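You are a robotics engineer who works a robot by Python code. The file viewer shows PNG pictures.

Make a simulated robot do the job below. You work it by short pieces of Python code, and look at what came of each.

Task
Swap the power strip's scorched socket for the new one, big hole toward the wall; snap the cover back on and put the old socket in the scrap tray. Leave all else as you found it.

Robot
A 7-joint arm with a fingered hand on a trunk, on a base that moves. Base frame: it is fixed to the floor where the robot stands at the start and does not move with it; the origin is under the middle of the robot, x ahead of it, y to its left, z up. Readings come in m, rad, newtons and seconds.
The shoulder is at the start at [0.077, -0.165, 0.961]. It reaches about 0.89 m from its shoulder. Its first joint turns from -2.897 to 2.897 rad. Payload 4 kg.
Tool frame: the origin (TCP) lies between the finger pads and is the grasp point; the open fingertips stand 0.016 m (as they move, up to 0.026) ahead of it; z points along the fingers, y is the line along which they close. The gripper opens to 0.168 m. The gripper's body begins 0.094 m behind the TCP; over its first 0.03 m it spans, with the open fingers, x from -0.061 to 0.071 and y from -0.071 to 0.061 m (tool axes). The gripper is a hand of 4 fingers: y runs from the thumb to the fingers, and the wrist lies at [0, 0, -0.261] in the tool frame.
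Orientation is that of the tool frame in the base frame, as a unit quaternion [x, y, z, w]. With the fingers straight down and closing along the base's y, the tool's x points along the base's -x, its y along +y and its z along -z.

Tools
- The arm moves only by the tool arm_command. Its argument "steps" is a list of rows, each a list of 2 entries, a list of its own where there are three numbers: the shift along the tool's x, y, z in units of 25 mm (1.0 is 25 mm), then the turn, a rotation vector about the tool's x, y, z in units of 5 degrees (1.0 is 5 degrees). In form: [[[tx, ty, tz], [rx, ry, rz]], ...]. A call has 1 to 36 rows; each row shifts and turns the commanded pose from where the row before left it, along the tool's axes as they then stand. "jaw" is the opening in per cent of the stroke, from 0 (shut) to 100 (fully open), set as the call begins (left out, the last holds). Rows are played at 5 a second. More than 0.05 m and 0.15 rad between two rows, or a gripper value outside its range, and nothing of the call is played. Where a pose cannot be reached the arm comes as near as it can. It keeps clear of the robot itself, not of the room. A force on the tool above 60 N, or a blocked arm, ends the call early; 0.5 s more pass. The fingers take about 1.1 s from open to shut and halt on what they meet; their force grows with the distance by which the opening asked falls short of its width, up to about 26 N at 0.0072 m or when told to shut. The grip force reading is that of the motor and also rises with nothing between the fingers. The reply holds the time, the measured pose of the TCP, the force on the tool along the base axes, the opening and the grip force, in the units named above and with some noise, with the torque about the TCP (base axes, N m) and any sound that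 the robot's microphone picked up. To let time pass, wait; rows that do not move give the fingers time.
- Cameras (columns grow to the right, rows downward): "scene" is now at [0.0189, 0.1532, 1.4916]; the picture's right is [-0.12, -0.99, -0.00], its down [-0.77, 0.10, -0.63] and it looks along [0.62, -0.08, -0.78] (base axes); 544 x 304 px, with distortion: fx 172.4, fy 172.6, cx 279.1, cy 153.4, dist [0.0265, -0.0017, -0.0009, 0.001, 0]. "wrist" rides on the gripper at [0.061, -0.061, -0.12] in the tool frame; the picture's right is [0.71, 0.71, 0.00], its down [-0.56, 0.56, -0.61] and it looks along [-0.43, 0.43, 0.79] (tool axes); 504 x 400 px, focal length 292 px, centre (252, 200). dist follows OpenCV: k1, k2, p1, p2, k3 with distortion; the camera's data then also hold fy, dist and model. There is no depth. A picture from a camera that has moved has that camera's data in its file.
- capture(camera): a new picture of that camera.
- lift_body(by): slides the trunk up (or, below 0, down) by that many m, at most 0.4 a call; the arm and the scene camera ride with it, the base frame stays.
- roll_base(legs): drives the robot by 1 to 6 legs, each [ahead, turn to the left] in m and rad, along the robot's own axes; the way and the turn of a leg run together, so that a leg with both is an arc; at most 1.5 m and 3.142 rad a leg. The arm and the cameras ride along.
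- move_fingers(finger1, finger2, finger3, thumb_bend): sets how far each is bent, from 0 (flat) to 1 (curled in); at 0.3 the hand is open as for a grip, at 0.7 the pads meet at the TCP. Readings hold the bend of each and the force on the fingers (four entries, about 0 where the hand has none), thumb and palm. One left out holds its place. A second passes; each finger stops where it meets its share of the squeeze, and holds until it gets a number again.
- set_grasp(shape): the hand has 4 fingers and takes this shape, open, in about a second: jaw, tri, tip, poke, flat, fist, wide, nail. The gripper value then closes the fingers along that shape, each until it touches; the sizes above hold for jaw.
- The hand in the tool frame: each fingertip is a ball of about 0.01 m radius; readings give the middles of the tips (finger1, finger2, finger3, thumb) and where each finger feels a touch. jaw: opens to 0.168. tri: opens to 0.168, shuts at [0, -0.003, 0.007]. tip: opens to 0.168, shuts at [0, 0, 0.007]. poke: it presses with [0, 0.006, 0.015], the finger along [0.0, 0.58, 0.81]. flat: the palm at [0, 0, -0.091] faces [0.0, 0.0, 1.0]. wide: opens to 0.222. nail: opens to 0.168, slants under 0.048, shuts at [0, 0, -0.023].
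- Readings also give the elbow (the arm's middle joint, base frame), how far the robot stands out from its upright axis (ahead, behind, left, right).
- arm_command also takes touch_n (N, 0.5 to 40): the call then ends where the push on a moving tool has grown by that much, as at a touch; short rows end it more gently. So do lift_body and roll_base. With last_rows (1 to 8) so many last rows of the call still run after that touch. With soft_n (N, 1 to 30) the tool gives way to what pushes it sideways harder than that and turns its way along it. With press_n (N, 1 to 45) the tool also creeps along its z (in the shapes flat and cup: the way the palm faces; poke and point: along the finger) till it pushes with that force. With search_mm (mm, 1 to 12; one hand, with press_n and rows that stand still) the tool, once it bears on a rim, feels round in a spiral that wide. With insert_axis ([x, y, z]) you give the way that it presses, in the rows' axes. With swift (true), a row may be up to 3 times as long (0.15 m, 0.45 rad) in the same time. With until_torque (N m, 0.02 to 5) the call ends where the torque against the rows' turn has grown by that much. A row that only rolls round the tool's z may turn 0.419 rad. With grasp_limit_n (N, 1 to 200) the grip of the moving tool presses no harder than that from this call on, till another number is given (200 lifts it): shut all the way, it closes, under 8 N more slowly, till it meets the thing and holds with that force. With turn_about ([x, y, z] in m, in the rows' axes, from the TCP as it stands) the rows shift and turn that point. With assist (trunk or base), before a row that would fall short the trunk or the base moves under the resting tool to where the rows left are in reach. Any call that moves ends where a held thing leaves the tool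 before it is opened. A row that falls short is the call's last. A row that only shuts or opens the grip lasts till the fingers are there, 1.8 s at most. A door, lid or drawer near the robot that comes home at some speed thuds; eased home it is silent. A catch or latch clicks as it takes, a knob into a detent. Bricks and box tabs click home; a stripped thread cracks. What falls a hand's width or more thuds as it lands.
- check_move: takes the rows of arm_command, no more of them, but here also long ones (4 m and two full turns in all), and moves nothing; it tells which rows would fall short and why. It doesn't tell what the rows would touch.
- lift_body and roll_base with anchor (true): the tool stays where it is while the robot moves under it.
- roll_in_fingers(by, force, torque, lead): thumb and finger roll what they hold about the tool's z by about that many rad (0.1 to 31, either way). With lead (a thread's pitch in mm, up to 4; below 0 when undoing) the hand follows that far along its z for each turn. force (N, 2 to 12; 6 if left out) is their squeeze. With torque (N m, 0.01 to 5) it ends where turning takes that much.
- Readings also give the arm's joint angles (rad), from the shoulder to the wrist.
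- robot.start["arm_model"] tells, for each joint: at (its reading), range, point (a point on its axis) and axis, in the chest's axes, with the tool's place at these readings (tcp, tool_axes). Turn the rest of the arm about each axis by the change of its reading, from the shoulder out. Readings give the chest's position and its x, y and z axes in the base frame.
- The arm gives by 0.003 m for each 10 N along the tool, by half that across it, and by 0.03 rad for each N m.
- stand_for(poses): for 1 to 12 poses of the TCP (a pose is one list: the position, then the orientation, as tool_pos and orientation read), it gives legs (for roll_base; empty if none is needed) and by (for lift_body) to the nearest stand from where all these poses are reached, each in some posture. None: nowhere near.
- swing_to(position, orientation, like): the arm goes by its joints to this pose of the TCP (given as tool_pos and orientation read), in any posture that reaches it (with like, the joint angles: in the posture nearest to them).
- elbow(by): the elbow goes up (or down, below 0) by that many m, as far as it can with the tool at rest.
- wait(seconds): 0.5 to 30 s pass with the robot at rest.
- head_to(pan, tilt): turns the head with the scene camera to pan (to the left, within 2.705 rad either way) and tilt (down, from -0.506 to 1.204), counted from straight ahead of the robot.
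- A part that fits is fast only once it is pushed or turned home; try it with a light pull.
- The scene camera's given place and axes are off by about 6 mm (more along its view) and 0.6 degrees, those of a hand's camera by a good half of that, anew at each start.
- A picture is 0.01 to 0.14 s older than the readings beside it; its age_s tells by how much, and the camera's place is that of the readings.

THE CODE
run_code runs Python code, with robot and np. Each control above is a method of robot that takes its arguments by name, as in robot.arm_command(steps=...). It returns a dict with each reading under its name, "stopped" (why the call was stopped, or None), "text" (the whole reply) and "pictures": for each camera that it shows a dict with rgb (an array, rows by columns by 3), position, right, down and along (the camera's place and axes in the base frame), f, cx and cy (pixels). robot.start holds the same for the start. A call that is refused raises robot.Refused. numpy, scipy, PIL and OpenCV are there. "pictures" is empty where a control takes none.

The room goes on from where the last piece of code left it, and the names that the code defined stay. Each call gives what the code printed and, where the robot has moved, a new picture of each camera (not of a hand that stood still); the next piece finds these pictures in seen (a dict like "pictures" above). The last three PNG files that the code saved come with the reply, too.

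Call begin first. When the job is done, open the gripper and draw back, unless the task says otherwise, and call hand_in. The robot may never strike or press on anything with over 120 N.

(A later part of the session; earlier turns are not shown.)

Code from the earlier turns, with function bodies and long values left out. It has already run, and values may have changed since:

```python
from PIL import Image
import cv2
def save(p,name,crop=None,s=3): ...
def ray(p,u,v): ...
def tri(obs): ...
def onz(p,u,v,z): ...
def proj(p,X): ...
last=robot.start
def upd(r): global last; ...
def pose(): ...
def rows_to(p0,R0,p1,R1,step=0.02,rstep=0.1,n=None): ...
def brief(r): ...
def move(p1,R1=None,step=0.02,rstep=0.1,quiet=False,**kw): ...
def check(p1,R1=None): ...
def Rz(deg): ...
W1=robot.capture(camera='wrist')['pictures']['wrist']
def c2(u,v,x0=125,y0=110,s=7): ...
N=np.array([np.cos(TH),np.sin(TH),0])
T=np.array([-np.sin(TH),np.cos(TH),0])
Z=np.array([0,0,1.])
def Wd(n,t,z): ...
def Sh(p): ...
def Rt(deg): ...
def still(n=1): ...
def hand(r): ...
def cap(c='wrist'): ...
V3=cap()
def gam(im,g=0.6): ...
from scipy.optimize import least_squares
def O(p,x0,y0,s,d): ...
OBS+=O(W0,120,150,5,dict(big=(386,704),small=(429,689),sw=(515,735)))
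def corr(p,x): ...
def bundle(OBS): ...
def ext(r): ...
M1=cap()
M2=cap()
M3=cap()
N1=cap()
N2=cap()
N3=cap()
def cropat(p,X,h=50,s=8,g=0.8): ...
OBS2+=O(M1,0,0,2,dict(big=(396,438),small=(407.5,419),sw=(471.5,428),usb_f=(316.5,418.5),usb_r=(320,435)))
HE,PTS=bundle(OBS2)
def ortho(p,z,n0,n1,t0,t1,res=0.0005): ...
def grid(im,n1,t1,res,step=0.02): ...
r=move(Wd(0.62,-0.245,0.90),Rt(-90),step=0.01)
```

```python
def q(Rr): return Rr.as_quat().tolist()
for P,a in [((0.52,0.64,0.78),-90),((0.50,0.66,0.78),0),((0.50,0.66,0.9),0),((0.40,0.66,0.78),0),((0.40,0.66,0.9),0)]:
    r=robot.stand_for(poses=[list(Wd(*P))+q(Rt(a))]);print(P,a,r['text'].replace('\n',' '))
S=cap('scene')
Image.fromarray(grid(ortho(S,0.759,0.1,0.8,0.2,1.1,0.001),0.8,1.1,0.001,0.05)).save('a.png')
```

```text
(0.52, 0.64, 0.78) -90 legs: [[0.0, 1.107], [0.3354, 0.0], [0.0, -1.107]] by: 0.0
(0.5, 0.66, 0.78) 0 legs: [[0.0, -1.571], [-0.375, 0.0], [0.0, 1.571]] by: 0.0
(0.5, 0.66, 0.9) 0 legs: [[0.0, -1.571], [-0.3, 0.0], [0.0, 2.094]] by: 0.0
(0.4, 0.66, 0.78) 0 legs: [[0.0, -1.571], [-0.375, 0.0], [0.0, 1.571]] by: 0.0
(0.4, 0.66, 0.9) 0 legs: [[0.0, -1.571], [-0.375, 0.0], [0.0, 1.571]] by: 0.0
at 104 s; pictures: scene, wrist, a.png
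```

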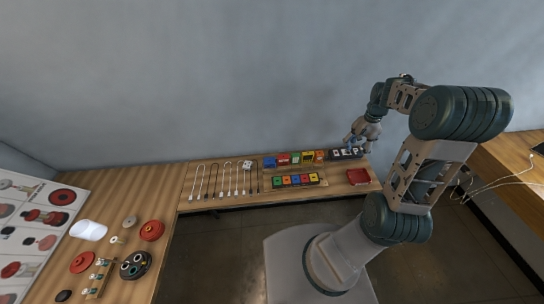

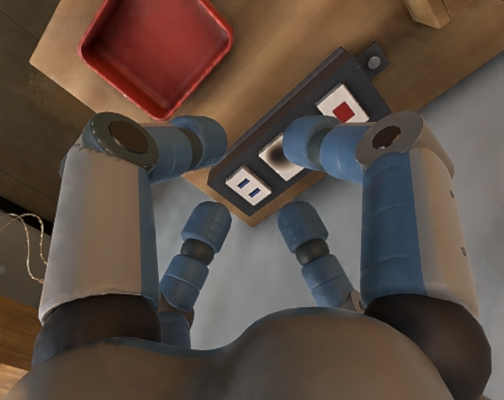

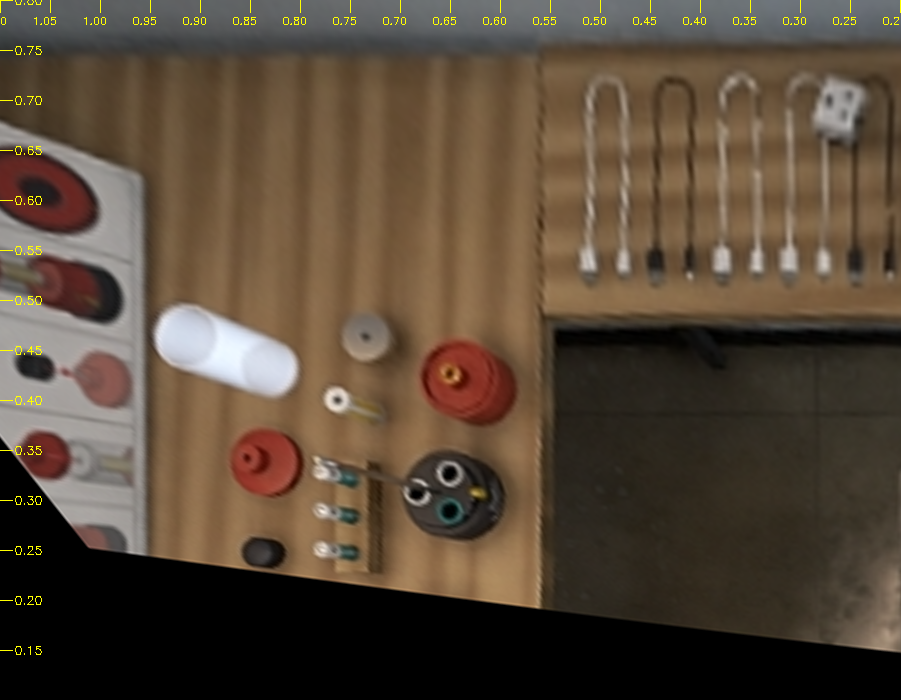

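```python
def bundle(OBS,zfix={}):
    names=sorted({o[1] for o in OBS})
    X0=np.array([tri([(p,u,v) for p,k,u,v in OBS if k==n])[0] for n in names])
    views=[]
    for o in OBS:
        if not any(o[0] is v for v in views): views.append(o[0])
    vi=[[i for i,v in enumerate(views) if v is o[0]][0] for o in OBS]
    nv=len(views)
    def res(x):
        dv=x[6:6+6*nv].reshape(-1,6);X=x[6+6*nv:].reshape(-1,3)
        cs=[corr(v,x[:6]+dv[i]) for i,v in enumerate(views)]
        r=[(proj(cs[i],X[names.index(k)])[0]-[u,v])/0.35 for i,(p,k,u,v) in zip(vi,OBS)]
        return np.concatenate(r+[x[:3]/0.003,x[3:6]/0.006,(dv[:,:3]/0.0004).ravel(),(dv[:,3:]/0.001).ravel(),[(X[names.index(k),2]-z)/0.0008 for k,z in zfix.items()]])
    s=least_squares(res,np.concatenate([np.zeros(6+6*nv),X0.ravel()]),x_scale=0.001,loss='soft_l1')
    cov=np.linalg.inv(s.jac.T@s.jac)
    print('he',s.x[:6],'sd',np.sqrt(np.diag(cov))[:6],'rms px',0.35*np.sqrt(np.mean(s.fun[:2*len(OBS)]**2)))
    return s.x[:6],dict(zip(names,s.x[6+6*nv:].reshape(-1,3)))
HE,PTS=bundle(OBS2,dict(shelf=0.7595,base_fL=0.7595,base_fR=0.7595))
for k in ['cov_fL','cov_fR','cov_rL','cov_rR','covb_fL','covb_fR','sock_fL','sock_fR','sock_rL','sock_rR','shelf']: print(k,Sh(PTS[k]))
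r=move(Wd(0.56,-0.245,0.92),Rt(0),step=0.02)
r=upd(robot.set_grasp(shape='tip'))
r=upd(robot.move_fingers(finger1=0.05,finger2=0.26,finger3=0.9,thumb_bend=0.26));hand(r);print(ext(r))
r=move(Wd(0.62,-0.245,0.89),Rt(0),step=0.02);hand(r);print(ext(r))
```

```text
he [-0.0011 -0.003  -0.0037 -0.0036  0.0005  0.0041] sd [0.0008 0.0012 0.0021 0.0021 0.0024 0.0035] rms px 0.2026299730472294
cov_fL [ 0.6392 -0.1654  0.7973]
cov_fR [ 0.6374 -0.324   0.7966]
cov_rL [ 0.6951 -0.1662  0.798 ]
cov_rR [ 0.6937 -0.3245  0.7981]
covb_fL [ 0.6391 -0.1658  0.776 ]
covb_fR [ 0.6375 -0.3242  0.7755]
sock_fL [ 0.6477 -0.2232  0.8013]
sock_fR [ 0.6472 -0.267   0.8011]
sock_rL [ 0.6861 -0.2231  0.8014]
sock_rR [ 0.6856 -0.2676  0.8009]
shelf [ 0.7334 -0.3594  0.7593]
time=107.3 tool_pos=[0.5987, -0.1252, 0.9212] force=[-0.3, -1.0, -0.8] moment=[-0.01, -0.02, 0.01] gripper_width=0.0465 finger_force=0.0 | stopped: None
   > joints allow a turn about the tool's z of: [5.061, -1.222]
fingers w 0.1477 bend [0.0, 0.26, 0.37, 0.24] tips [[0.1274, 0.0004, -0.0163], [0.0002, 0.0991, 0.0038], [-0.0756, 0.0002, 0.0154], [-0.0002, -0.0987, 0.0035]] ff [0.0, 0.0, 0.0, 0.0, 0.1, 0.0]
0.08784049106629177
time=110.9 tool_pos=[0.6571, -0.1123, 0.8878] force=[-0.2, 0.2, -0.2] moment=[0.02, 0.0, 0.0] gripper_width=0.1477 finger_force=0.1 | stopped: None
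   > joints allow a turn about the tool's z of: [5.061, -1.222]
fingers w 0.1477 bend [0.0, 0.26, 0.68, 0.24] tips [[0.1274, 0.0004, -0.0163], [0.0002, 0.0991, 0.0038], [-0.0116, -0.0003, 0.0098], [-0.0002, -0.0987, 0.0035]] ff [0.0, 0.0, 0.0, 0.0, 0.0, 0.0]
0.05939080290085408
at 111 s; pictures: scene, wrist
```

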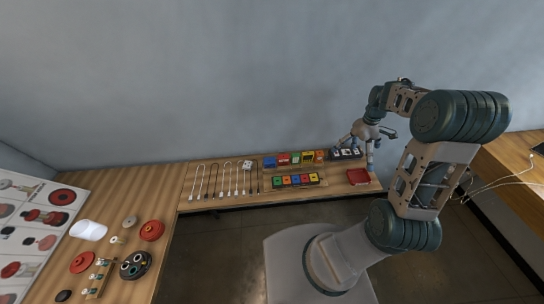

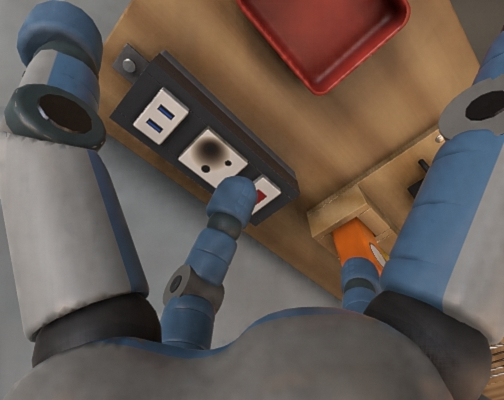

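```python
r=upd(robot.wait(seconds=2));hand(r);print(ext(r))
r=upd(robot.wait(seconds=1));hand(r);print(ext(r))
```

```text
fingers w 0.1477 bend [0.0, 0.26, 0.84, 0.24] tips [[0.1274, 0.0004, -0.0163], [0.0002, 0.0991, 0.0038], [0.0161, 0.0003, -0.017], [-0.0002, -0.0987, 0.0035]] ff [0.0, 0.1, 0.0, 0.0, 0.0, 0.0]
0.05974881354314848
fingers w 0.1477 bend [0.0, 0.26, 0.9, 0.24] tips [[0.1274, 0.0004, -0.0163], [0.0002, 0.0991, 0.0038], [0.02, 0.0004, -0.0299], [-0.0002, -0.0987, 0.0035]] ff [0.0, 0.0, 0.0, 0.0, 0.0, 0.1]
0.05974881354314848
at 114 s; pictures: scene, wrist
```

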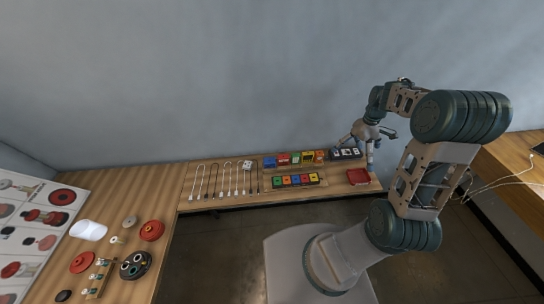

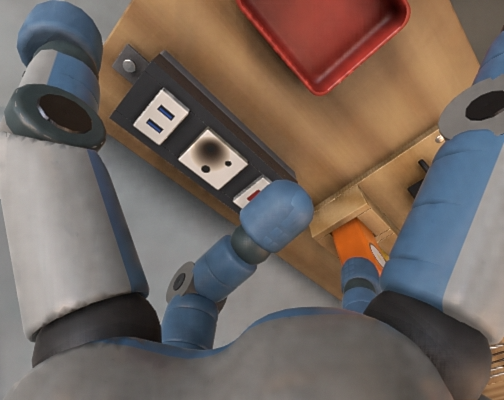

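```python
YS=-0.57
def goto(p,Rr,tol=0.0006,it=3,**kw):
    r=move(p,Rr,quiet=True,**kw)
    if r['stopped']: return r
    for i in range(it):
        ps=[]
        for k in range(2):
            r=upd(robot.wait(seconds=0.5));ps.append(r['tool_pos'])
        e=np.array(p)-np.mean(ps,0);p0,R0=pose();rv=(R0.inv()*Rr).as_rotvec()
        if np.linalg.norm(e)<tol and np.linalg.norm(rv)<0.005: break
        r=upd(robot.arm_command(steps=[[(R0.inv().apply(e)/0.025).tolist(),(np.degrees(rv)/5).tolist()]]+still(1)))
    print('at',Sh(r['tool_pos']),'rot err deg',np.degrees((pose()[1].inv()*Rr).as_rotvec()),'F',r['force'])
    return r
r=goto(Wd(0.6664,-0.245,0.85),Rt(YS),step=0.01,touch_n=3);print(ext(r))
C0=cap()
r=move(Wd(0.6664,-0.245,0.793),Rt(YS),step=0.005,touch_n=3);hand(r);print(Sh(r['tool_pos']))
save(C0,'a.png',None,2)
```

```text
at [ 0.6671 -0.2452  0.852 ] rot err deg [ 0.1141  0.0113 -0.0401] F [0.5, 0.9, 0.2]
0.05825209708131707
time=124.2 tool_pos=[0.7006, -0.1027, 0.7927] force=[-0.4, -0.3, -0.7] moment=[0.02, 0.01, 0.01] gripper_width=0.1477 finger_force=0.1 | stopped: None
   > joints allow a turn about the tool's z of: [5.061, -1.222]
fingers w 0.1477 bend [0.0, 0.26, 0.9, 0.24] tips [[0.1274, 0.0004, -0.0163], [0.0002, 0.0991, 0.0038], [0.02, 0.0004, -0.0299], [-0.0002, -0.0987, 0.0035]] ff [0.0, 0.1, 0.0, 0.1, 0.0, 0.1]
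[ 0.6645 -0.2445  0.7927]
at 124 s; pictures: scene, wrist, a.png
```

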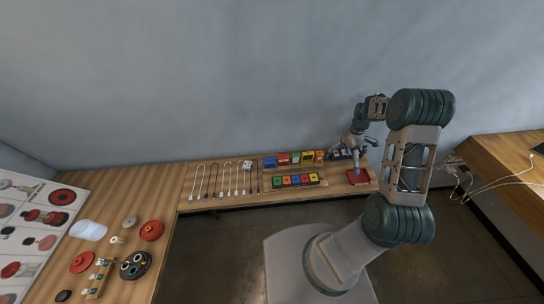

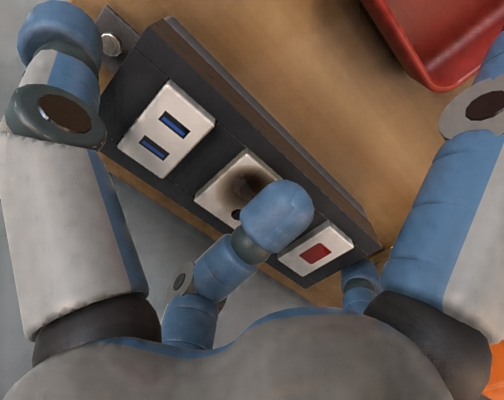

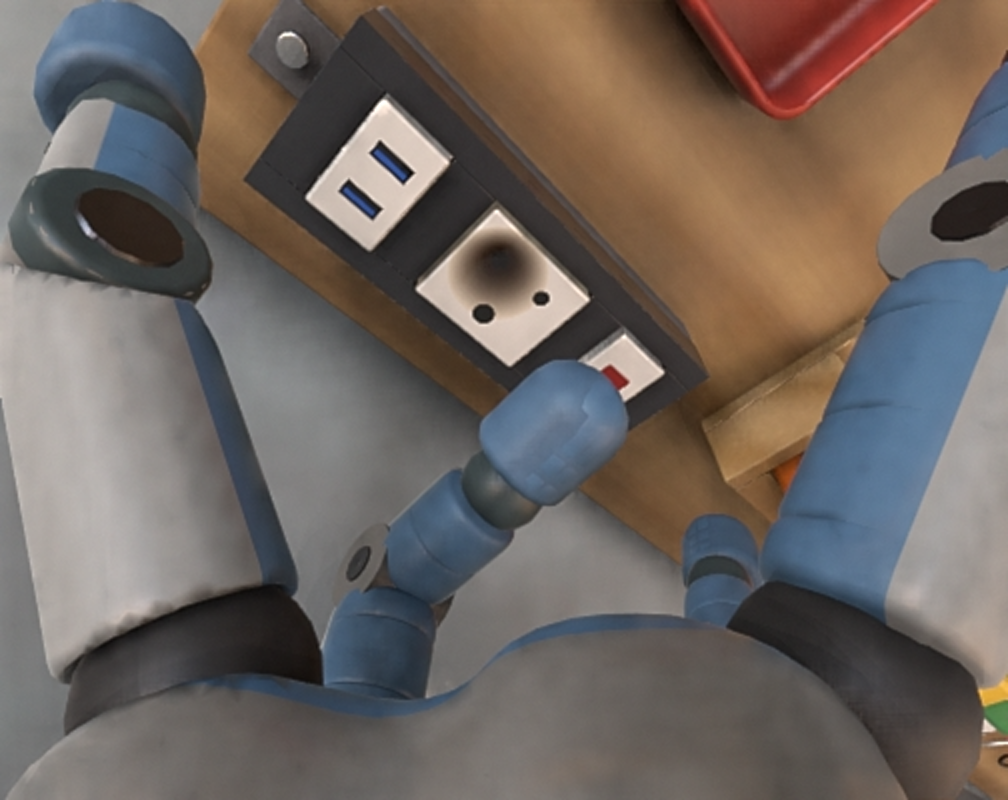

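```python
for k in range(3):
    r=upd(robot.wait(seconds=0.5));print(Sh(r['tool_pos']),r['orientation'])
def nudge(dn=0,dt=0,dz=0,rot=None,n=1,hold=1,quiet=False,**kw):
    p0,R0=pose()
    d=R0.inv().apply(Wd(dn,dt,dz))/n
    rv=np.zeros(3) if rot is None else R0.inv().apply(Wd(*rot))/n   # rot in deg about (n,t,z)
    r=upd(robot.arm_command(steps=[[(d/0.025).tolist(),(rv/5).tolist()]]*n+still(hold),**kw))
    if not quiet: st(r)
    return r
def tilt(): 
    return np.degrees(Sh((pose()[1]*Rt(0).inv()).as_rotvec()))
def st(r):
    ex=[l for l in r['text'].split('\n') if l.startswith(('touch','sound','mean force','stopped','heard')) or 'sound' in l or 'click' in l]
    print('t',r['time'],'P',Sh(r['tool_pos']),'rot',tilt().round(2),'F',Sh(r['force']).round(1),'M',Sh(r['moment']).round(2),'ff',r['finger forces'],ex)
r=nudge(dn=0.0019,dt=-0.0004)
r=upd(robot.move_fingers(finger2=0.36,thumb_bend=0.36));hand(r);st(r)
r=upd(robot.wait(seconds=1.5));hand(r);st(r)
```

```text
[ 0.6643 -0.2445  0.7928] [-0.098, 0.995, 0.001, 0.0]
[ 0.6643 -0.2445  0.7928] [-0.098, 0.995, 0.001, 0.0]
[ 0.6643 -0.2445  0.7928] [-0.098, 0.995, 0.001, 0.0]
t 126.4 P [ 0.6675 -0.2447  0.7929] rot [ 0.13  0.1  -0.61] F [ 0.7 -0.8 -0.2] M [0.01 0.02 0.  ] ff [0.1, 0.0, 0.0, 0.1, 0.0, 0.0] []
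fingers w 0.1382 bend [0.0, 0.29, 0.9, 0.36] tips [[0.1274, 0.0004, -0.0163], [0.0001, 0.0948, 0.0032], [0.02, 0.0004, -0.0299], [0.0003, -0.0811, 0.0071]] ff [0.1, 5.4, 0.0, 0.1, 17.6, 0.0]
t 127.9 P [ 0.6661 -0.2505  0.7923] rot [-0.35 -0.08 -0.72] F [  1.8 -10.9   0.3] M [-0.12  0.01  0.02] ff [0.1, 5.4, 0.0, 0.1, 17.6, 0.0] ['mean force: [1.79, -5.64, -0.11]', 'touch: [-, [-0.0006, 0.0864, -0.0067], -, [-0.0003, -0.0737, -0.0022]]']
fingers w 0.1382 bend [0.0, 0.29, 0.9, 0.35] tips [[0.1274, 0.0004, -0.0163], [0.0002, 0.0955, 0.0041], [0.02, 0.0004, -0.0299], [0.0003, -0.0811, 0.0071]] ff [0.1, 5.4, 0.0, 0.1, 17.5, 0.0]
t 129.4 P [ 0.6662 -0.2502  0.7924] rot [-0.37 -0.19 -0.72] F [  0.6 -11.6   0.4] M [-0.15  0.01  0.01] ff [0.1, 5.4, 0.0, 0.1, 17.5, 0.0] ['mean force: [3.64, -11.27, -0.01]', 'touch: [-, [0.0007, 0.0843, -0.0077], -, [0.0002, -0.0754, -0.0022]]']
at 129 s; pictures: scene, wrist
```

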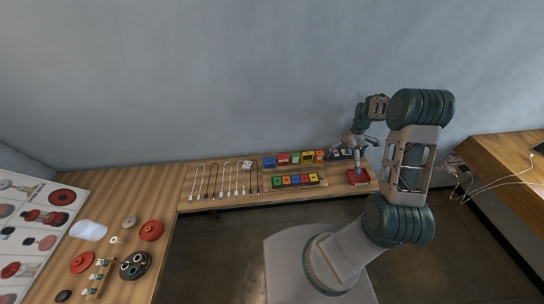

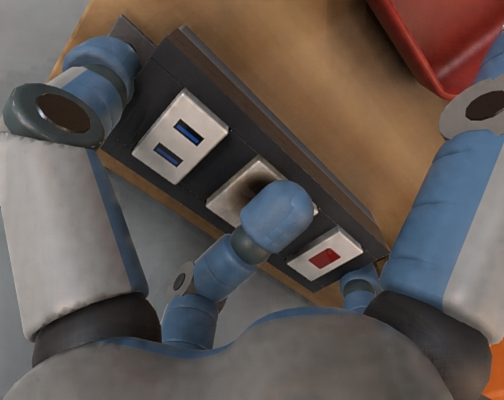

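```python
for i in range(3):
    r=nudge(dt=-0.002,hold=3);print('   ',r['fingertips'][1],r['fingertips'][3],r['finger_force'])
```

```text
t 130.3 P [ 0.6663 -0.2509  0.7924] rot [-0.47 -0.07 -0.72] F [ 0.4 -9.1  0.3] M [-0.15  0.01 -0.05] ff [0.1, 6.8, 0.1, 0.0, 16.1, 0.0] ['mean force: [1.9, -8.2, 0.23]', 'touch: [-, [0.0005, 0.0861, -0.0073], -, [-0.0004, -0.0736, -0.0022]]']
    [0.0, 0.0957, 0.0032] [0.0003, -0.0811, 0.0071] 11.2
t 131.2 P [ 0.6666 -0.2537  0.7915] rot [-0.58 -0.05 -0.72] F [-0.9 -5.6  0.4] M [-0.3   0.01 -0.06] ff [0.0, 7.6, 0.0, 0.0, 14.4, 0.0] ['mean force: [1.05, -6.72, 0.51]', 'touch: [-, [-0.0006, 0.0871, -0.0061], -, [0.0006, -0.0729, -0.0007]]']
    [0.0, 0.0962, 0.0032] [-0.0001, -0.0799, 0.0081] 11.4
t 132.1 P [ 0.6671 -0.2541  0.7922] rot [-0.7  -0.04 -0.61] F [-0.4 -4.7  0.4] M [-0.26  0.   -0.06] ff [0.0, 8.2, 0.0, 0.0, 13.3, 0.0] ['mean force: [0.87, -4.52, -0.26]', 'touch: [-, [0.0007, 0.0887, -0.0067], -, [-0.0002, -0.0718, 0.0]]']
    [-0.0015, 0.0973, 0.0011] [0.0003, -0.079, 0.0078] 10.5
at 132 s; pictures: scene, wrist
```

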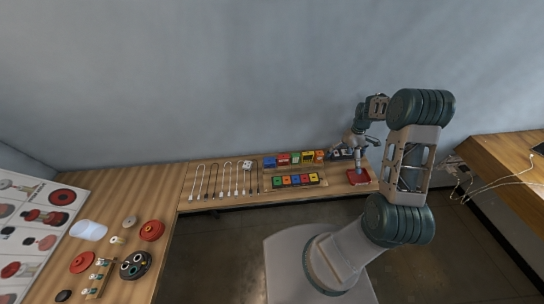

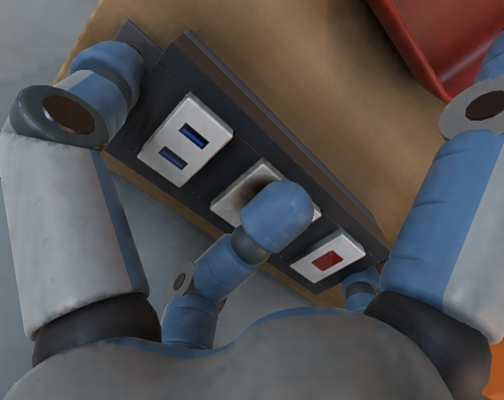

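```python
r=nudge(dt=-0.003,hold=3);print('   ',r['fingertips'][1],r['fingertips'][3],r['finger_force'])
G0=cap();G0r=last
for i in range(5):
    r=nudge(dz=0.0015,hold=2);print('   ',r['fingertips'][1],r['fingertips'][3],r['finger_force'])
    if r['stopped']: break
```

```text
t 133.0 P [ 0.6663 -0.255   0.7921] rot [-0.81 -0.03 -0.61] F [-1.6 -2.1  0.6] M [-0.39  0.02 -0.15] ff [0.0, 8.8, 0.1, 0.0, 12.2, 0.0] ['mean force: [0.37, -2.17, -0.24]', 'touch: [-, [-0.0006, 0.0884, -0.006], -, [0.0008, -0.0708, 0.001]]']
    [0.0003, 0.0988, 0.0016] [0.0003, -0.0783, 0.0079] 10.2
t 133.7 P [ 0.6663 -0.2545  0.7921] rot [-0.57  0.06 -0.5 ] F [ 0.1 -2.6 -2.9] M [-0.27  0.01 -0.08] ff [0.0, 8.4, 0.1, 0.0, 12.3, 0.1] ['mean force: [-0.03, -2.99, -2.76]', 'touch: [-, [-0.0004, 0.0887, -0.0055], -, [-0.0006, -0.0709, 0.0004]]']
    [0.0003, 0.0988, 0.0016] [-0.0002, -0.0773, 0.0072] 9.9
t 134.5 P [ 0.6663 -0.2547  0.7926] rot [-0.24 -0.09 -0.5 ] F [-0.  -2.5 -3.4] M [-0.21 -0.02 -0.11] ff [0.1, 8.0, 0.0, 0.0, 12.3, 0.1] ['mean force: [0.31, -3.25, -3.83]', 'touch: [-, [-0.0001, 0.0885, -0.0057], -, [0.0002, -0.0709, 0.0023]]']
    [0.0003, 0.0988, 0.0016] [-0.0002, -0.0773, 0.0072] 9.8
t 135.2 P [ 0.6677 -0.2559  0.7949] rot [-0.11  0.01 -0.5 ] F [ 0.1 -4.  -5.6] M [-0.04  0.02 -0.06] ff [0.0, 7.6, 0.0, 0.0, 12.3, 0.1] ['mean force: [1.24, -3.04, -5.84]', 'touch: [-, [0.0, 0.0893, -0.004], -, [0.0005, -0.0696, 0.0029]]']
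    [0.0003, 0.0988, 0.0016] [-0.0002, -0.0773, 0.0072] 10.2
t 135.9 P [ 0.6665 -0.2542  0.7963] rot [-0.11  0.01 -0.5 ] F [-0.2 -3.1 -1.4] M [-0.04  0.01 -0.11] ff [0.1, 8.1, 0.1, 0.1, 11.7, 0.0] ['mean force: [0.94, -3.5, -1.93]', 'touch: [-, [-0.0002, 0.091, -0.0045], -, [0.0001, -0.0703, 0.003]]', 'heard: pop']
    [0.0003, 0.0988, 0.0016] [-0.0002, -0.0773, 0.0072] 9.6
t 136.6 P [ 0.6679 -0.2549  0.7989] rot [-0.11  0.01 -0.5 ] F [ 0.3 -3.8 -1.8] M [-0.    0.03 -0.1 ] ff [0.0, 8.1, 0.0, 0.0, 11.7, 0.0] ['mean force: [0.94, -2.94, -1.87]', 'touch: [-, [0.0002, 0.0899, -0.0034], -, [0.0004, -0.07, 0.003]]']
    [0.0003, 0.0988, 0.0016] [-0.0002, -0.0773, 0.0072] 10.0
at 137 s; pictures: scene, wrist
```

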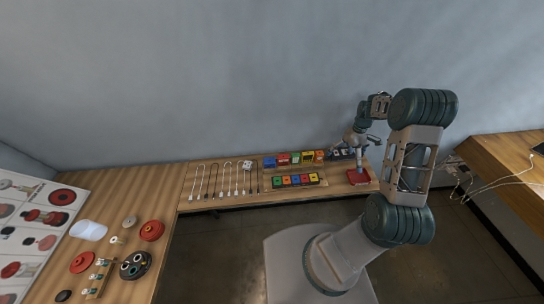

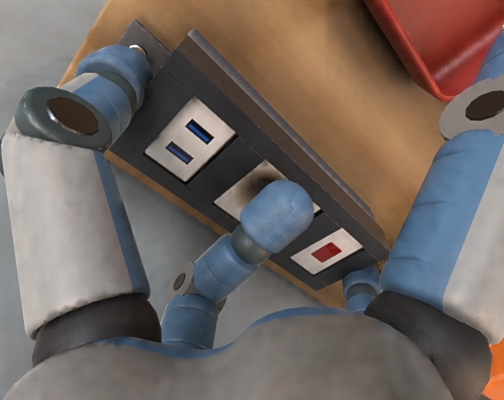

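```python
r=nudge(dt=-0.003,hold=3)
for i in range(4):
    r=nudge(dz=0.004,n=2,hold=2);print('   ',r['fingertips'][1],r['fingertips'][3],r['finger_force'])
    if r['stopped'] or r['force'][2]<-6: break
```

```text
t 137.9 P [ 0.6673 -0.2506  0.8007] rot [ 0.23 -0.02  0.2 ] F [0.3 3.6 1.3] M [ 0.    0.   -0.02] ff [0.0, 5.2, 0.0, 0.0, 1.4, 0.0] ['mean force: [-0.75, 2.23, -0.27]', 'touch: [-, [-0.0003, 0.0866, -0.0033], -, [-0.0002, -0.0738, -0.0012]]', 'stopped in row 4: the held thing left the tool; the commanded pose is now the measured one']
t 138.9 P [ 0.6679 -0.2527  0.8042] rot [ 0.1  -0.13 -0.04] F [ 0.5 -0.  -0.4] M [0.01 0.02 0.01] ff [0.0, 5.8, 0.0, 0.1, 5.9, 0.0] ['mean force: [-0.05, -0.14, -0.19]', 'touch: [-, [-0.0002, 0.087, -0.0031], -, [-0.0006, -0.0729, 0.0029]]']
    [0.0001, 0.0959, 0.0026] [0.0002, -0.0798, 0.006] 6.1
t 139.8 P [ 0.6675 -0.2518  0.8071] rot [ 0.1  -0.13  0.07] F [-0.  -0.1 -1. ] M [-0.01  0.02  0.  ] ff [0.0, 5.8, 0.0, 0.1, 6.0, 0.1] ['mean force: [-0.27, -0.38, -0.67]', 'touch: [-, [0.0004, 0.087, -0.0028], -, [-0.0002, -0.0737, 0.0032]]']
    [0.0001, 0.0959, 0.0026] [0.0002, -0.0798, 0.006] 5.5
t 140.7 P [ 0.6693 -0.2536  0.8115] rot [ 0.1  -0.13  0.07] F [-0.4  0.4 -0.5] M [-0.   -0.01  0.01] ff [0.0, 5.9, 0.1, 0.1, 6.0, 0.1] ['mean force: [-0.3, 0.21, -0.51]', 'touch: [-, [-0.0002, 0.087, -0.0026], -, [-0.0004, -0.0727, 0.003]]']
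    [0.0001, 0.0959, 0.0026] [0.0002, -0.0798, 0.006] 5.8
t 141.6 P [ 0.6693 -0.2525  0.8168] rot [ 0.1  -0.13  0.07] F [ 0.2  0.3 -0.4] M [0.   0.   0.02] ff [0.0, 5.8, 0.1, 0.0, 6.0, 0.0] ['mean force: [-0.03, -0.19, -0.73]', 'touch: [-, [0.0006, 0.0879, -0.0033], -, [-0.0001, -0.0732, 0.0029]]']
    [0.0001, 0.0959, 0.0026] [0.0002, -0.0798, 0.006] 5.6
at 142 s; pictures: scene, wrist
```

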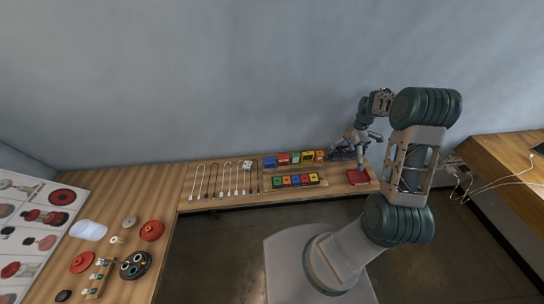

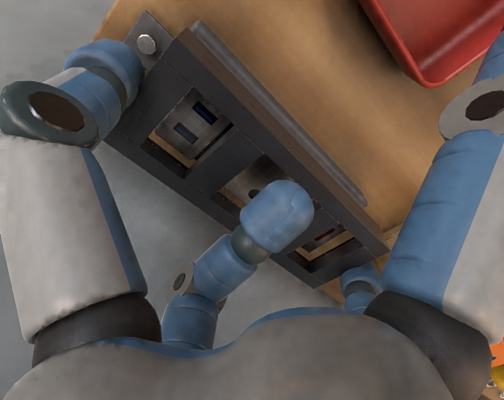

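```python
G1=cap();G1r=last
r=nudge(dz=0.02,n=5,hold=2)
r=nudge(dz=0.03,n=4,hold=2)
G2=cap();G2r=last
r=nudge(dn=-0.11,dz=0.02,n=12,hold=2);hand(r)
G3=cap();G3r=last
save(gam(G2['rgb']),'a.png',None,2);save(gam(G3['rgb']),'b.png',None,2)
```

```text
t 143.2 P [ 0.6683 -0.2543  0.8352] rot [ 0.11 -0.01  0.07] F [-0.5 -0.6 -0.4] M [-0.02  0.   -0.04] ff [0.0, 5.8, 0.1, 0.0, 6.0, 0.0] ['mean force: [-0.09, 0.03, -0.81]', 'touch: [-, [0.0005, 0.0867, -0.0033], -, [0.0001, -0.0738, 0.0032]]']
t 144.4 P [ 0.6679 -0.2542  0.8654] rot [ 0.11 -0.01  0.07] F [-0.5 -0.1 -0.9] M [0.   0.02 0.02] ff [0.0, 5.7, 0.0, 0.0, 6.0, 0.1] ['mean force: [-0.04, -0.14, -0.33]', 'touch: [-, [-0.0003, 0.0869, -0.0026], -, [-0.0004, -0.0725, 0.0024]]']
t 147.3 P [ 0.5568 -0.2528  0.8865] rot [ 0.1  -0.13  0.07] F [-0.8  0.4  0.5] M [-0.02  0.02  0.01] ff [0.0, 5.8, 0.0, 0.0, 6.0, 0.0] ['mean force: [-0.66, 0.29, -0.86]', 'touch: [-, [0.0001, 0.0867, -0.003], -, [0.0, -0.0732, 0.0021]]']
fingers w 0.1373 bend [0.0, 0.28, 0.9, 0.37] tips [[0.1274, 0.0004, -0.0163], [0.0001, 0.0959, 0.0026], [0.02, 0.0004, -0.0299], [0.0002, -0.0798, 0.006]] ff [0.0, 5.8, 0.0, 0.0, 6.0, 0.0]
at 147 s; pictures: scene, wrist, a.png, b.png
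```

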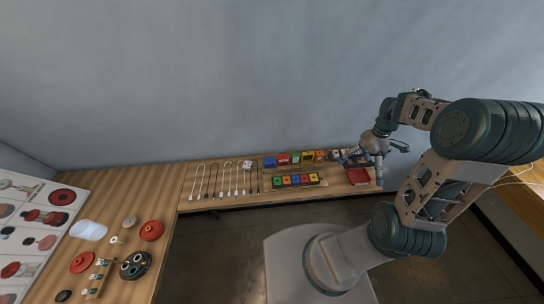

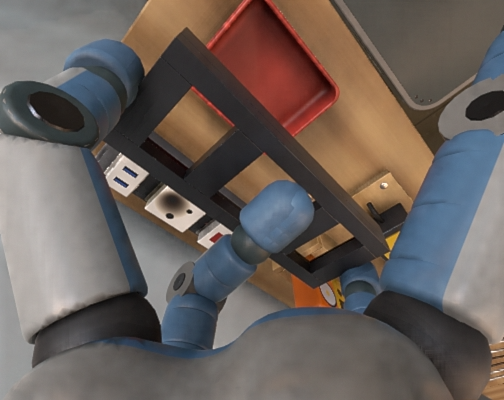

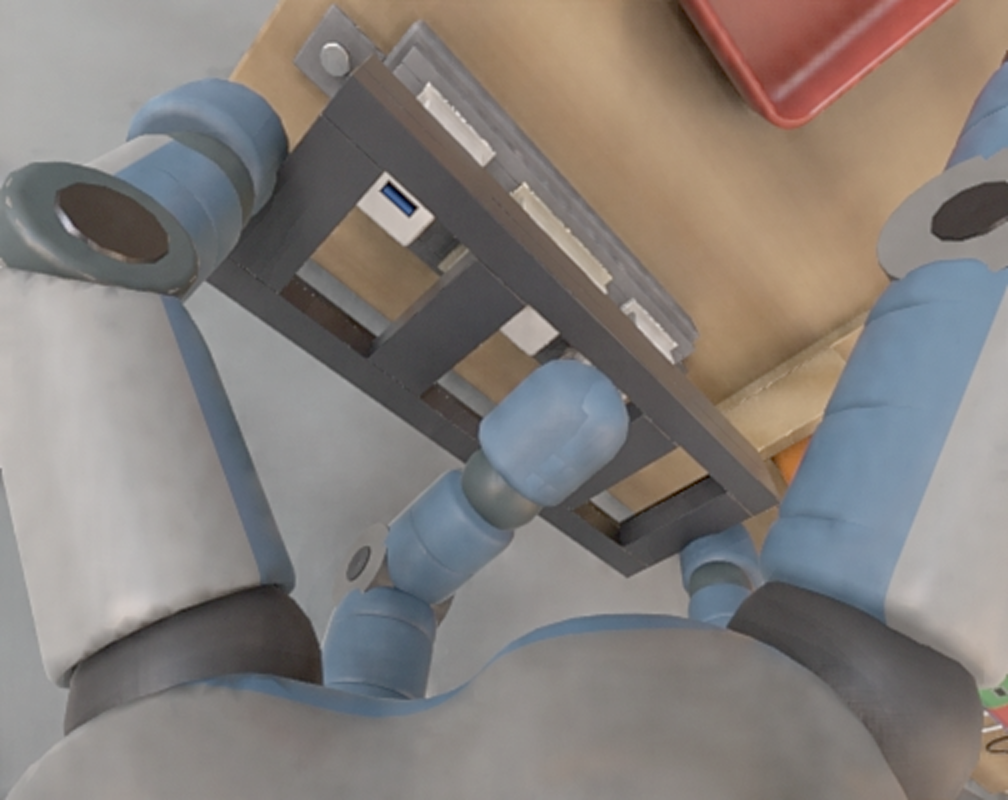

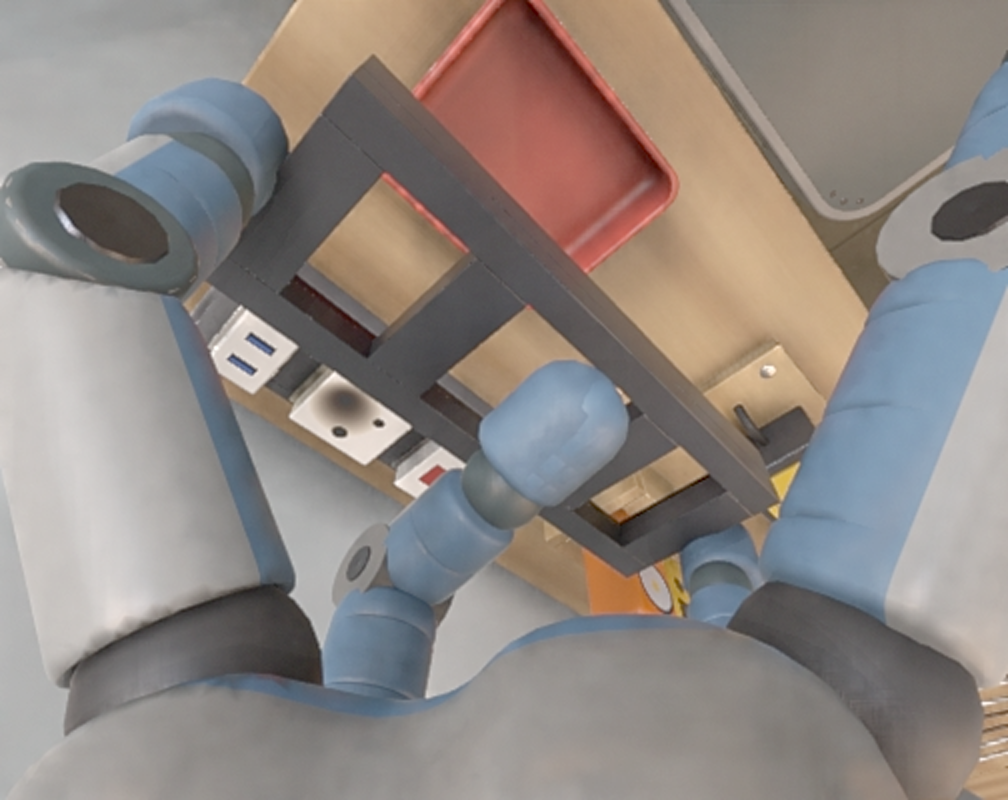

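```python
def T2(*a):
    X,e=tri([(corr(p,HE),u/2,v/2) for p,u,v in a]);return Sh(X),np.round(e,4)
print('hub yellow port',T2((M1,724,254),(M2,365,201)))
print('board screw',T2((M1,621,194),(M2,270,143)))
for z in [0.775,0.78,0.785]:
    print(z)
    ims=[grid(ortho(p,z,0.46,0.66,-0.36,-0.18,0.0005),0.66,-0.18,0.0005) for p in [M1,V3,W1]]
    if z==0.775: rows=[]
    rows.append(np.hstack(ims))
Image.fromarray(np.vstack(rows)).save('a.png')
for a in [80,90]:
    r=robot.check_move(steps=rows_to(*pose(),Wd(0.525,-0.168,0.85),Rt(a),0.04,0.14));print(a,r['text'].split('\n')[0])
```

```text
hub yellow port (array([ 0.5449, -0.0485,  0.7952]), array([0.0001, 0.0001]))
board screw (array([ 0.521 , -0.1046,  0.7674]), array([0., 0.]))
0.775
0.78
0.785
80 every row is in reach
90 would fall short: row 12 (row 12: joint 7 at its end (1 is at the shoulder); short by 0.008 m and 0.122 rad; another posture of the arm reaches the last pose; with assist the robot looks for a place from which the rows are in reach)
at 147 s; pictures: scene, wrist, a.png
```

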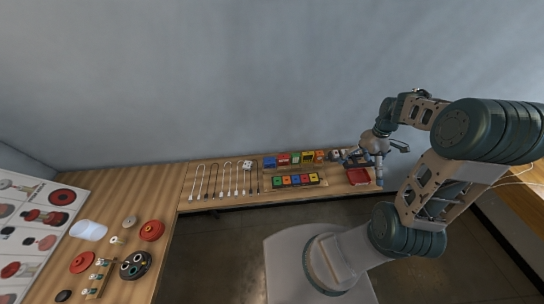

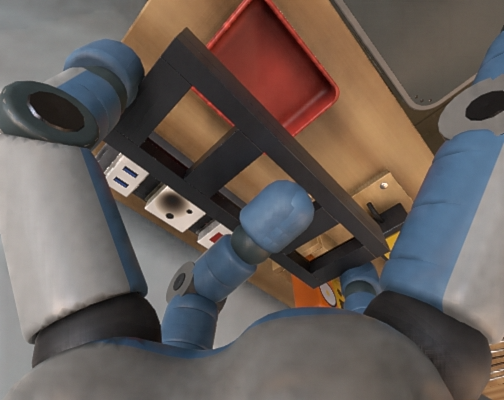

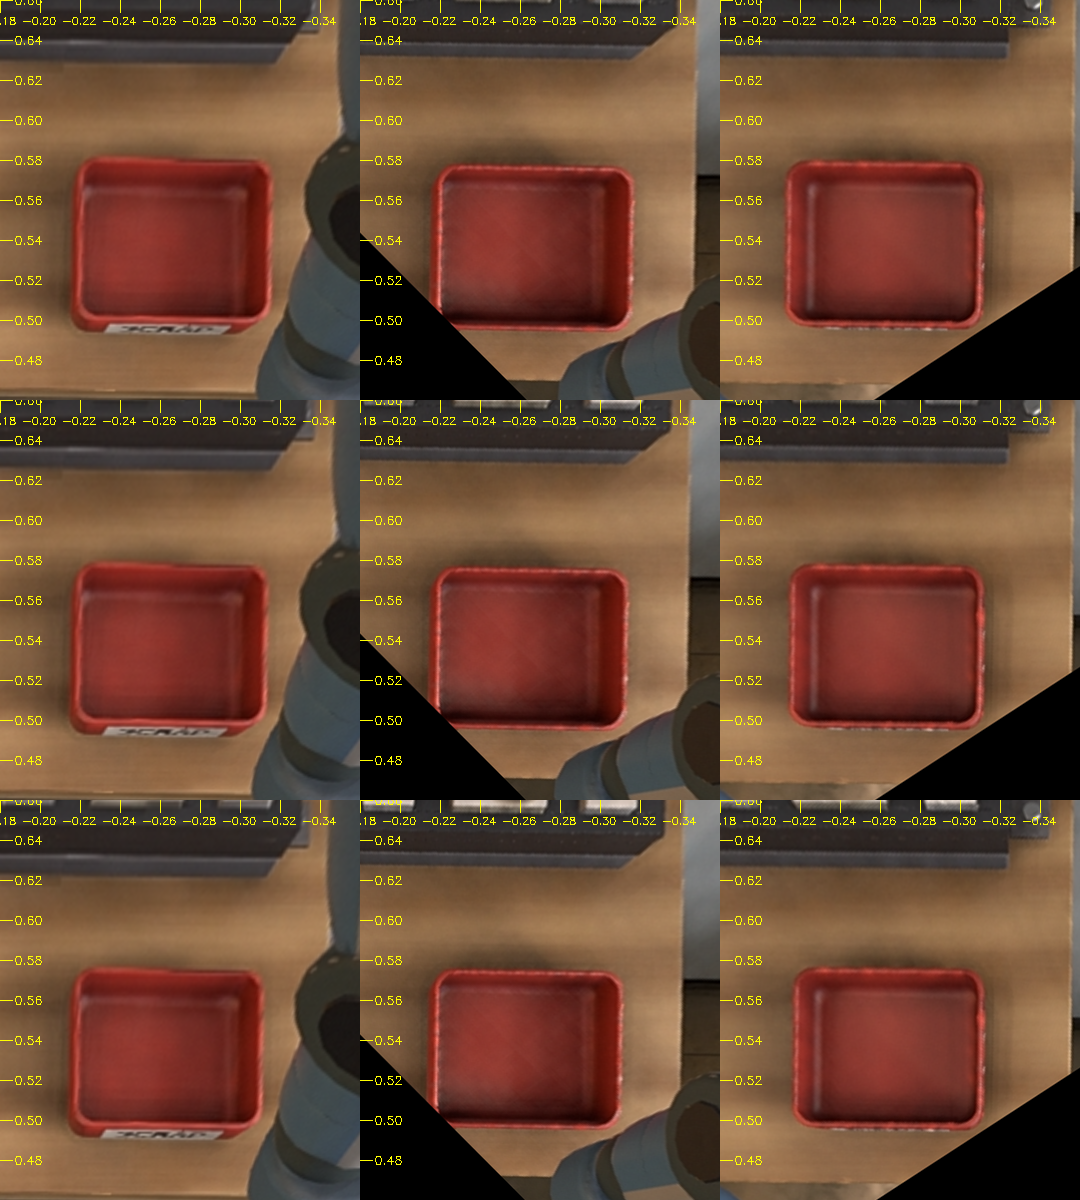

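```python
r=move(Wd(0.508,-0.169,0.87),Rt(-80),step=0.01,rstep=0.06,quiet=True);st(r)
r=move(Wd(0.508,-0.169,0.805),Rt(-80),step=0.006,quiet=True,touch_n=2);st(r)
save(gam(cap()['rgb']),'a.png',None,2)
```

```text
t 152.6 P [ 0.5088 -0.1715  0.87  ] rot [  0.03   0.25 -79.94] F [ 0.4 -0.2 -0.5] M [-0.02  0.02  0.01] ff [0.1, 5.7, 0.1, 0.0, 5.8, 0.0] ['touch: [-, [0.0, 0.0872, -0.0023], -, [-0.0003, -0.0731, 0.0034]]']
t 155.6 P [ 0.5085 -0.1689  0.8038] rot [ -0.38  -0.09 -80.35] F [-1.2  0.2 -1. ] M [0.01 0.03 0.04] ff [0.1, 5.6, 0.0, 0.0, 5.6, 0.0] ['touch: [-, [0.0008, 0.0875, -0.0032], -, [0.0002, -0.0738, 0.0032]]']
at 156 s; pictures: scene, wrist, a.png
```

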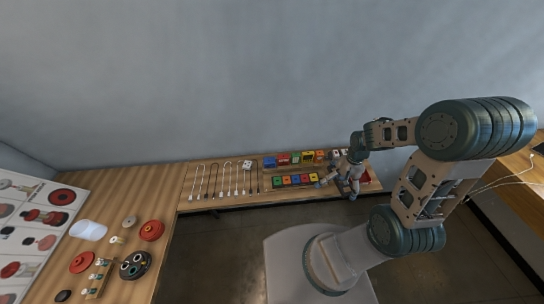

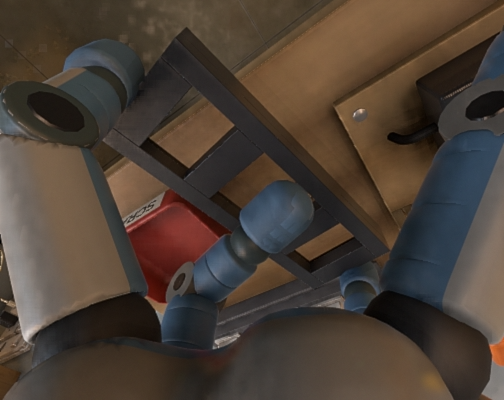

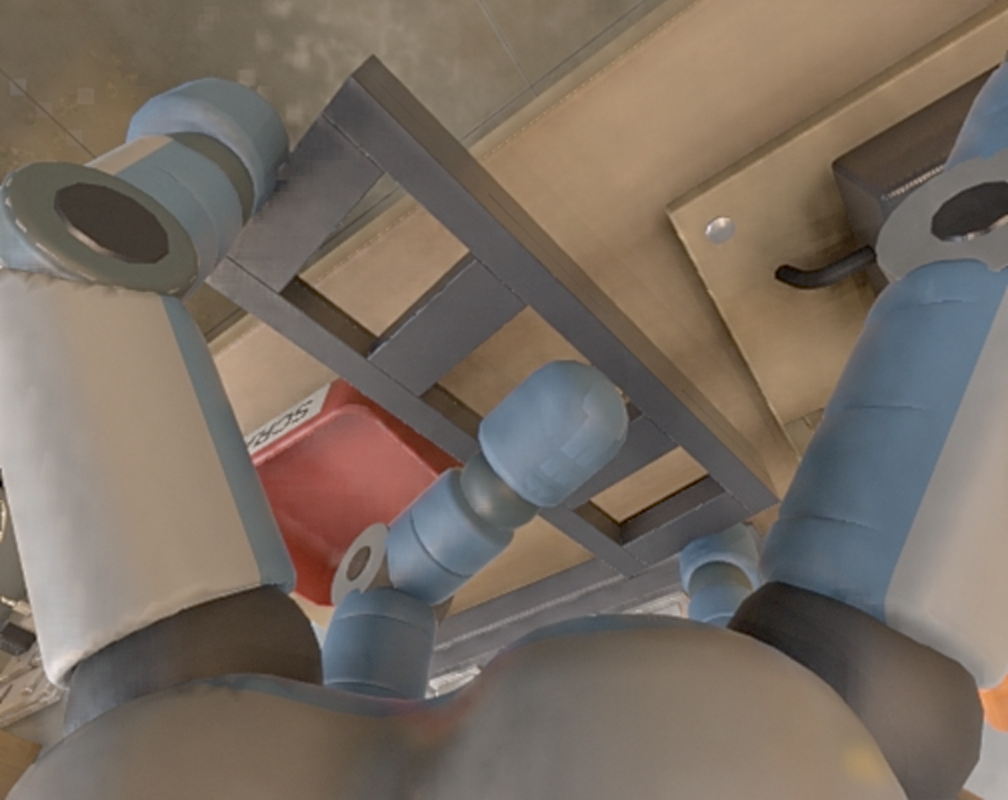

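```python
r=move(Wd(0.510,-0.169,0.772),Rt(-80),step=0.0015,quiet=True,touch_n=2);st(r)
r=upd(robot.wait(seconds=0.5));st(r)
```

```text
time=160.2 tool_pos=[0.5343, -0.0597, 0.7789] force=[-0.3, 0.3, 1.4] moment=[0.0, 0.08, 0.01] gripper_width=0.1373 finger_force=5.3 | stopped: stopped in row 21: the force on the tool changed by as much as was asked; the commanded pose now lies on the row's line, as far along as the tool got
   > touch: [-, [0.0002, 0.0872, -0.0024], -, [0.0001, -0.0728, 0.0025]]
   > joints allow a turn about the tool's z of: [3.142, -2.793]
   > stopped in row 21: the force on the tool changed by as much as was asked; the commanded pose now lies on the row's line, as far along as the tool got
t 160.2 P [ 0.5106 -0.1682  0.7789] rot [  0.36  -0.16 -79.94] F [-0.2  0.4  1.4] M [0.02 0.08 0.01] ff [0.0, 5.6, 0.0, 0.1, 5.5, 0.0] ['touch: [-, [0.0002, 0.0872, -0.0024], -, [0.0001, -0.0728, 0.0025]]', "stopped in row 21: the force on the tool changed by as much as was asked; the commanded pose now lies on the row's line, as far along as the tool got"]
t 160.7 P [ 0.5102 -0.1684  0.7781] rot [  0.36  -0.16 -79.94] F [ 0.1 -0.   0.9] M [-0.01  0.02 -0.01] ff [0.1, 5.6, 0.0, 0.0, 5.4, 0.0] ['mean force: [0.21, 0.15, 0.77]', 'touch: [-, [0.0001, 0.0869, -0.0031], -, [0.0, -0.0732, 0.0027]]']
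at 161 s; pictures: scene, wrist
```

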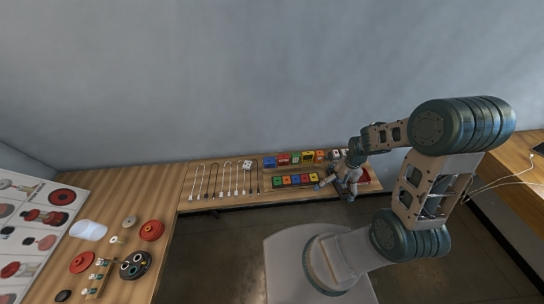

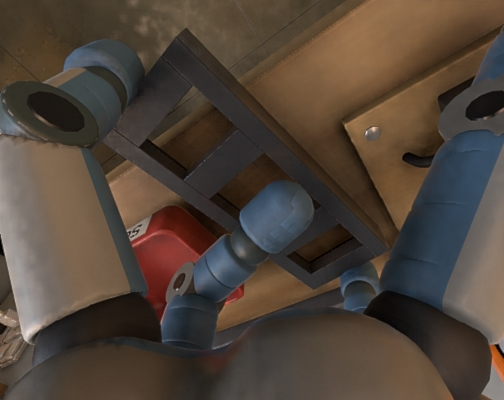

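```python
PCOV=pose();G4=cap()
r=upd(robot.move_fingers(finger2=0.22,thumb_bend=0.30));hand(r);st(r)
r=upd(robot.wait(seconds=0.5));hand(r)
G5=cap()
r=nudge(dz=0.03,n=6,touch_n=3)
r=nudge(dz=0.06,n=4)
G6=cap()
save(gam(G6['rgb']),'a.png',None,2)
```

```text
fingers w 0.145 bend [0.0, 0.22, 0.9, 0.3] tips [[0.1274, 0.0004, -0.0163], [0.0006, 0.1031, 0.0011], [0.02, 0.0004, -0.0299], [-0.0007, -0.0935, 0.0075]] ff [0.0, 0.5, 0.0, 0.0, 0.0, 0.0]
t 162.0 P [ 0.5104 -0.1683  0.7781] rot [  0.36  -0.16 -79.84] F [ 0.3 -0.1  0.8] M [ 0.02 -0.02  0.  ] ff [0.0, 0.5, 0.0, 0.0, 0.0, 0.0] ['mean force: [-0.11, -0.01, 0.4]', 'touch: [-, [0.0007, 0.0932, -0.001], -, -]']
fingers w 0.145 bend [0.0, 0.23, 0.9, 0.3] tips [[0.1274, 0.0004, -0.0163], [-0.0002, 0.1033, 0.0034], [0.02, 0.0004, -0.0299], [0.0005, -0.0928, 0.0071]] ff [0.0, 0.4, 0.0, 0.0, 0.0, 0.0]
t 164.1 P [ 0.509  -0.1683  0.8085] rot [  0.25  -0.03 -79.84] F [0.4 0.2 0.2] M [ 0.01  0.01 -0.04] ff [0.0, 0.0, 0.1, 0.1, 0.0, 0.1] []
t 165.4 P [ 0.5093 -0.1682  0.8683] rot [  0.36  -0.16 -79.84] F [-0.1  0.4  0.5] M [0.   0.02 0.  ] ff [0.0, 0.0, 0.1, 0.0, 0.0, 0.0] []
at 165 s; pictures: scene, wrist, a.png
```

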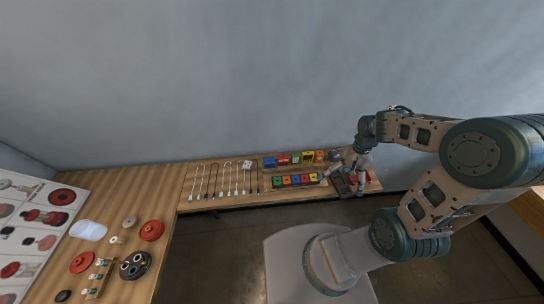

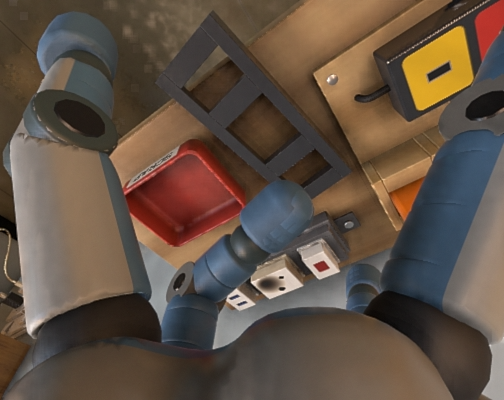

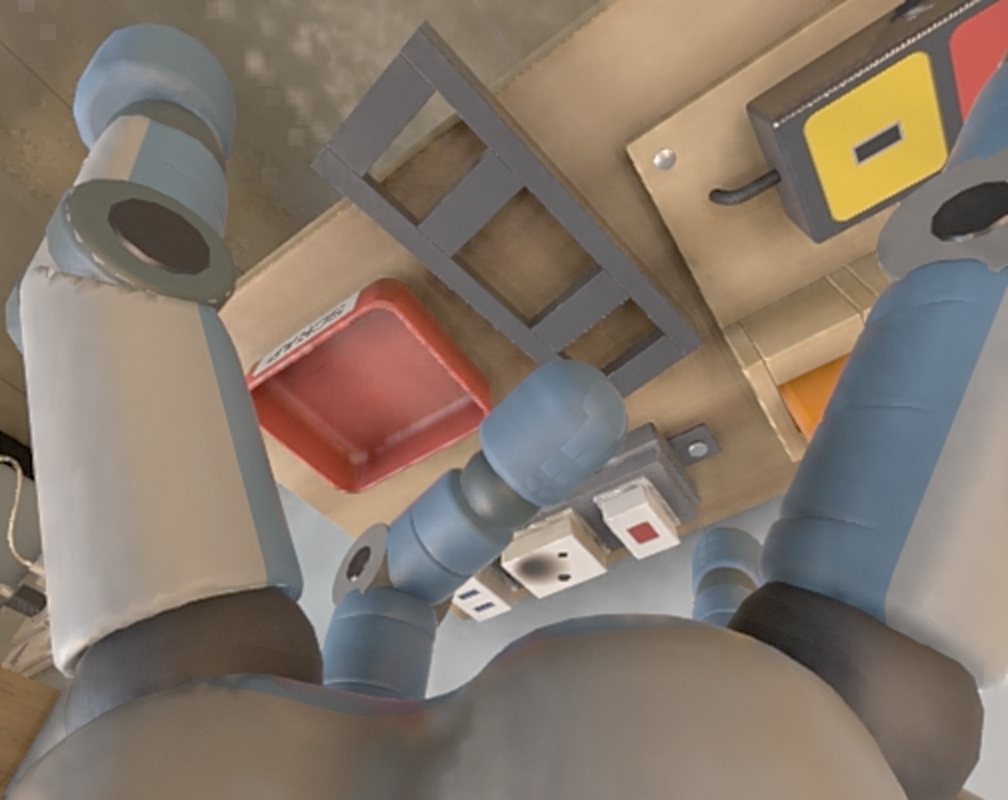

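```python
r=nudge(dz=0.04,n=2)
r=upd(robot.set_grasp(shape='jaw'));r=upd(robot.wait(seconds=1));hand(r)
r=move(Wd(0.61,-0.255,0.87),Rt(-90),quiet=True,touch_n=4);r=upd(robot.wait(seconds=0.5));B1=cap()
r=move(Wd(0.615,-0.245,0.85),Rt(-45),quiet=True,touch_n=4);r=upd(robot.wait(seconds=0.5));B2=cap()
r=move(Wd(0.61,-0.265,0.85),Rt(0),quiet=True,touch_n=4);r=upd(robot.wait(seconds=0.5));B3=cap()
for p,n in zip([B1,B2,B3],'abc'): Image.fromarray(cropat(p,Wd(0.6665,-0.245,0.785),115,5,0.65)).save(n+'.png')
```

```text
t 166.2 P [ 0.5093 -0.1676  0.909 ] rot [  0.36  -0.16 -79.84] F [-0.   0.4 -0.2] M [-0.03  0.02 -0.02] ff [0.1, 0.0, 0.0, 0.1, 0.0, 0.0] []
jaw w 0.168 bend [0.3, 0.3, 0.3, 0.3] tips [[0.093, -0.0002, 0.0074], [0.0003, 0.0932, 0.0073], [-0.0944, -0.0001, 0.006], [0.0005, -0.0928, 0.0071]] ff [0.1, 0.0, 0.0, 0.0, 0.0, 0.0]
crop 192 47 5
crop 139 80 5
crop 108 84 5
at 180 s; pictures: scene, wrist, a.png, b.png, c.png
```

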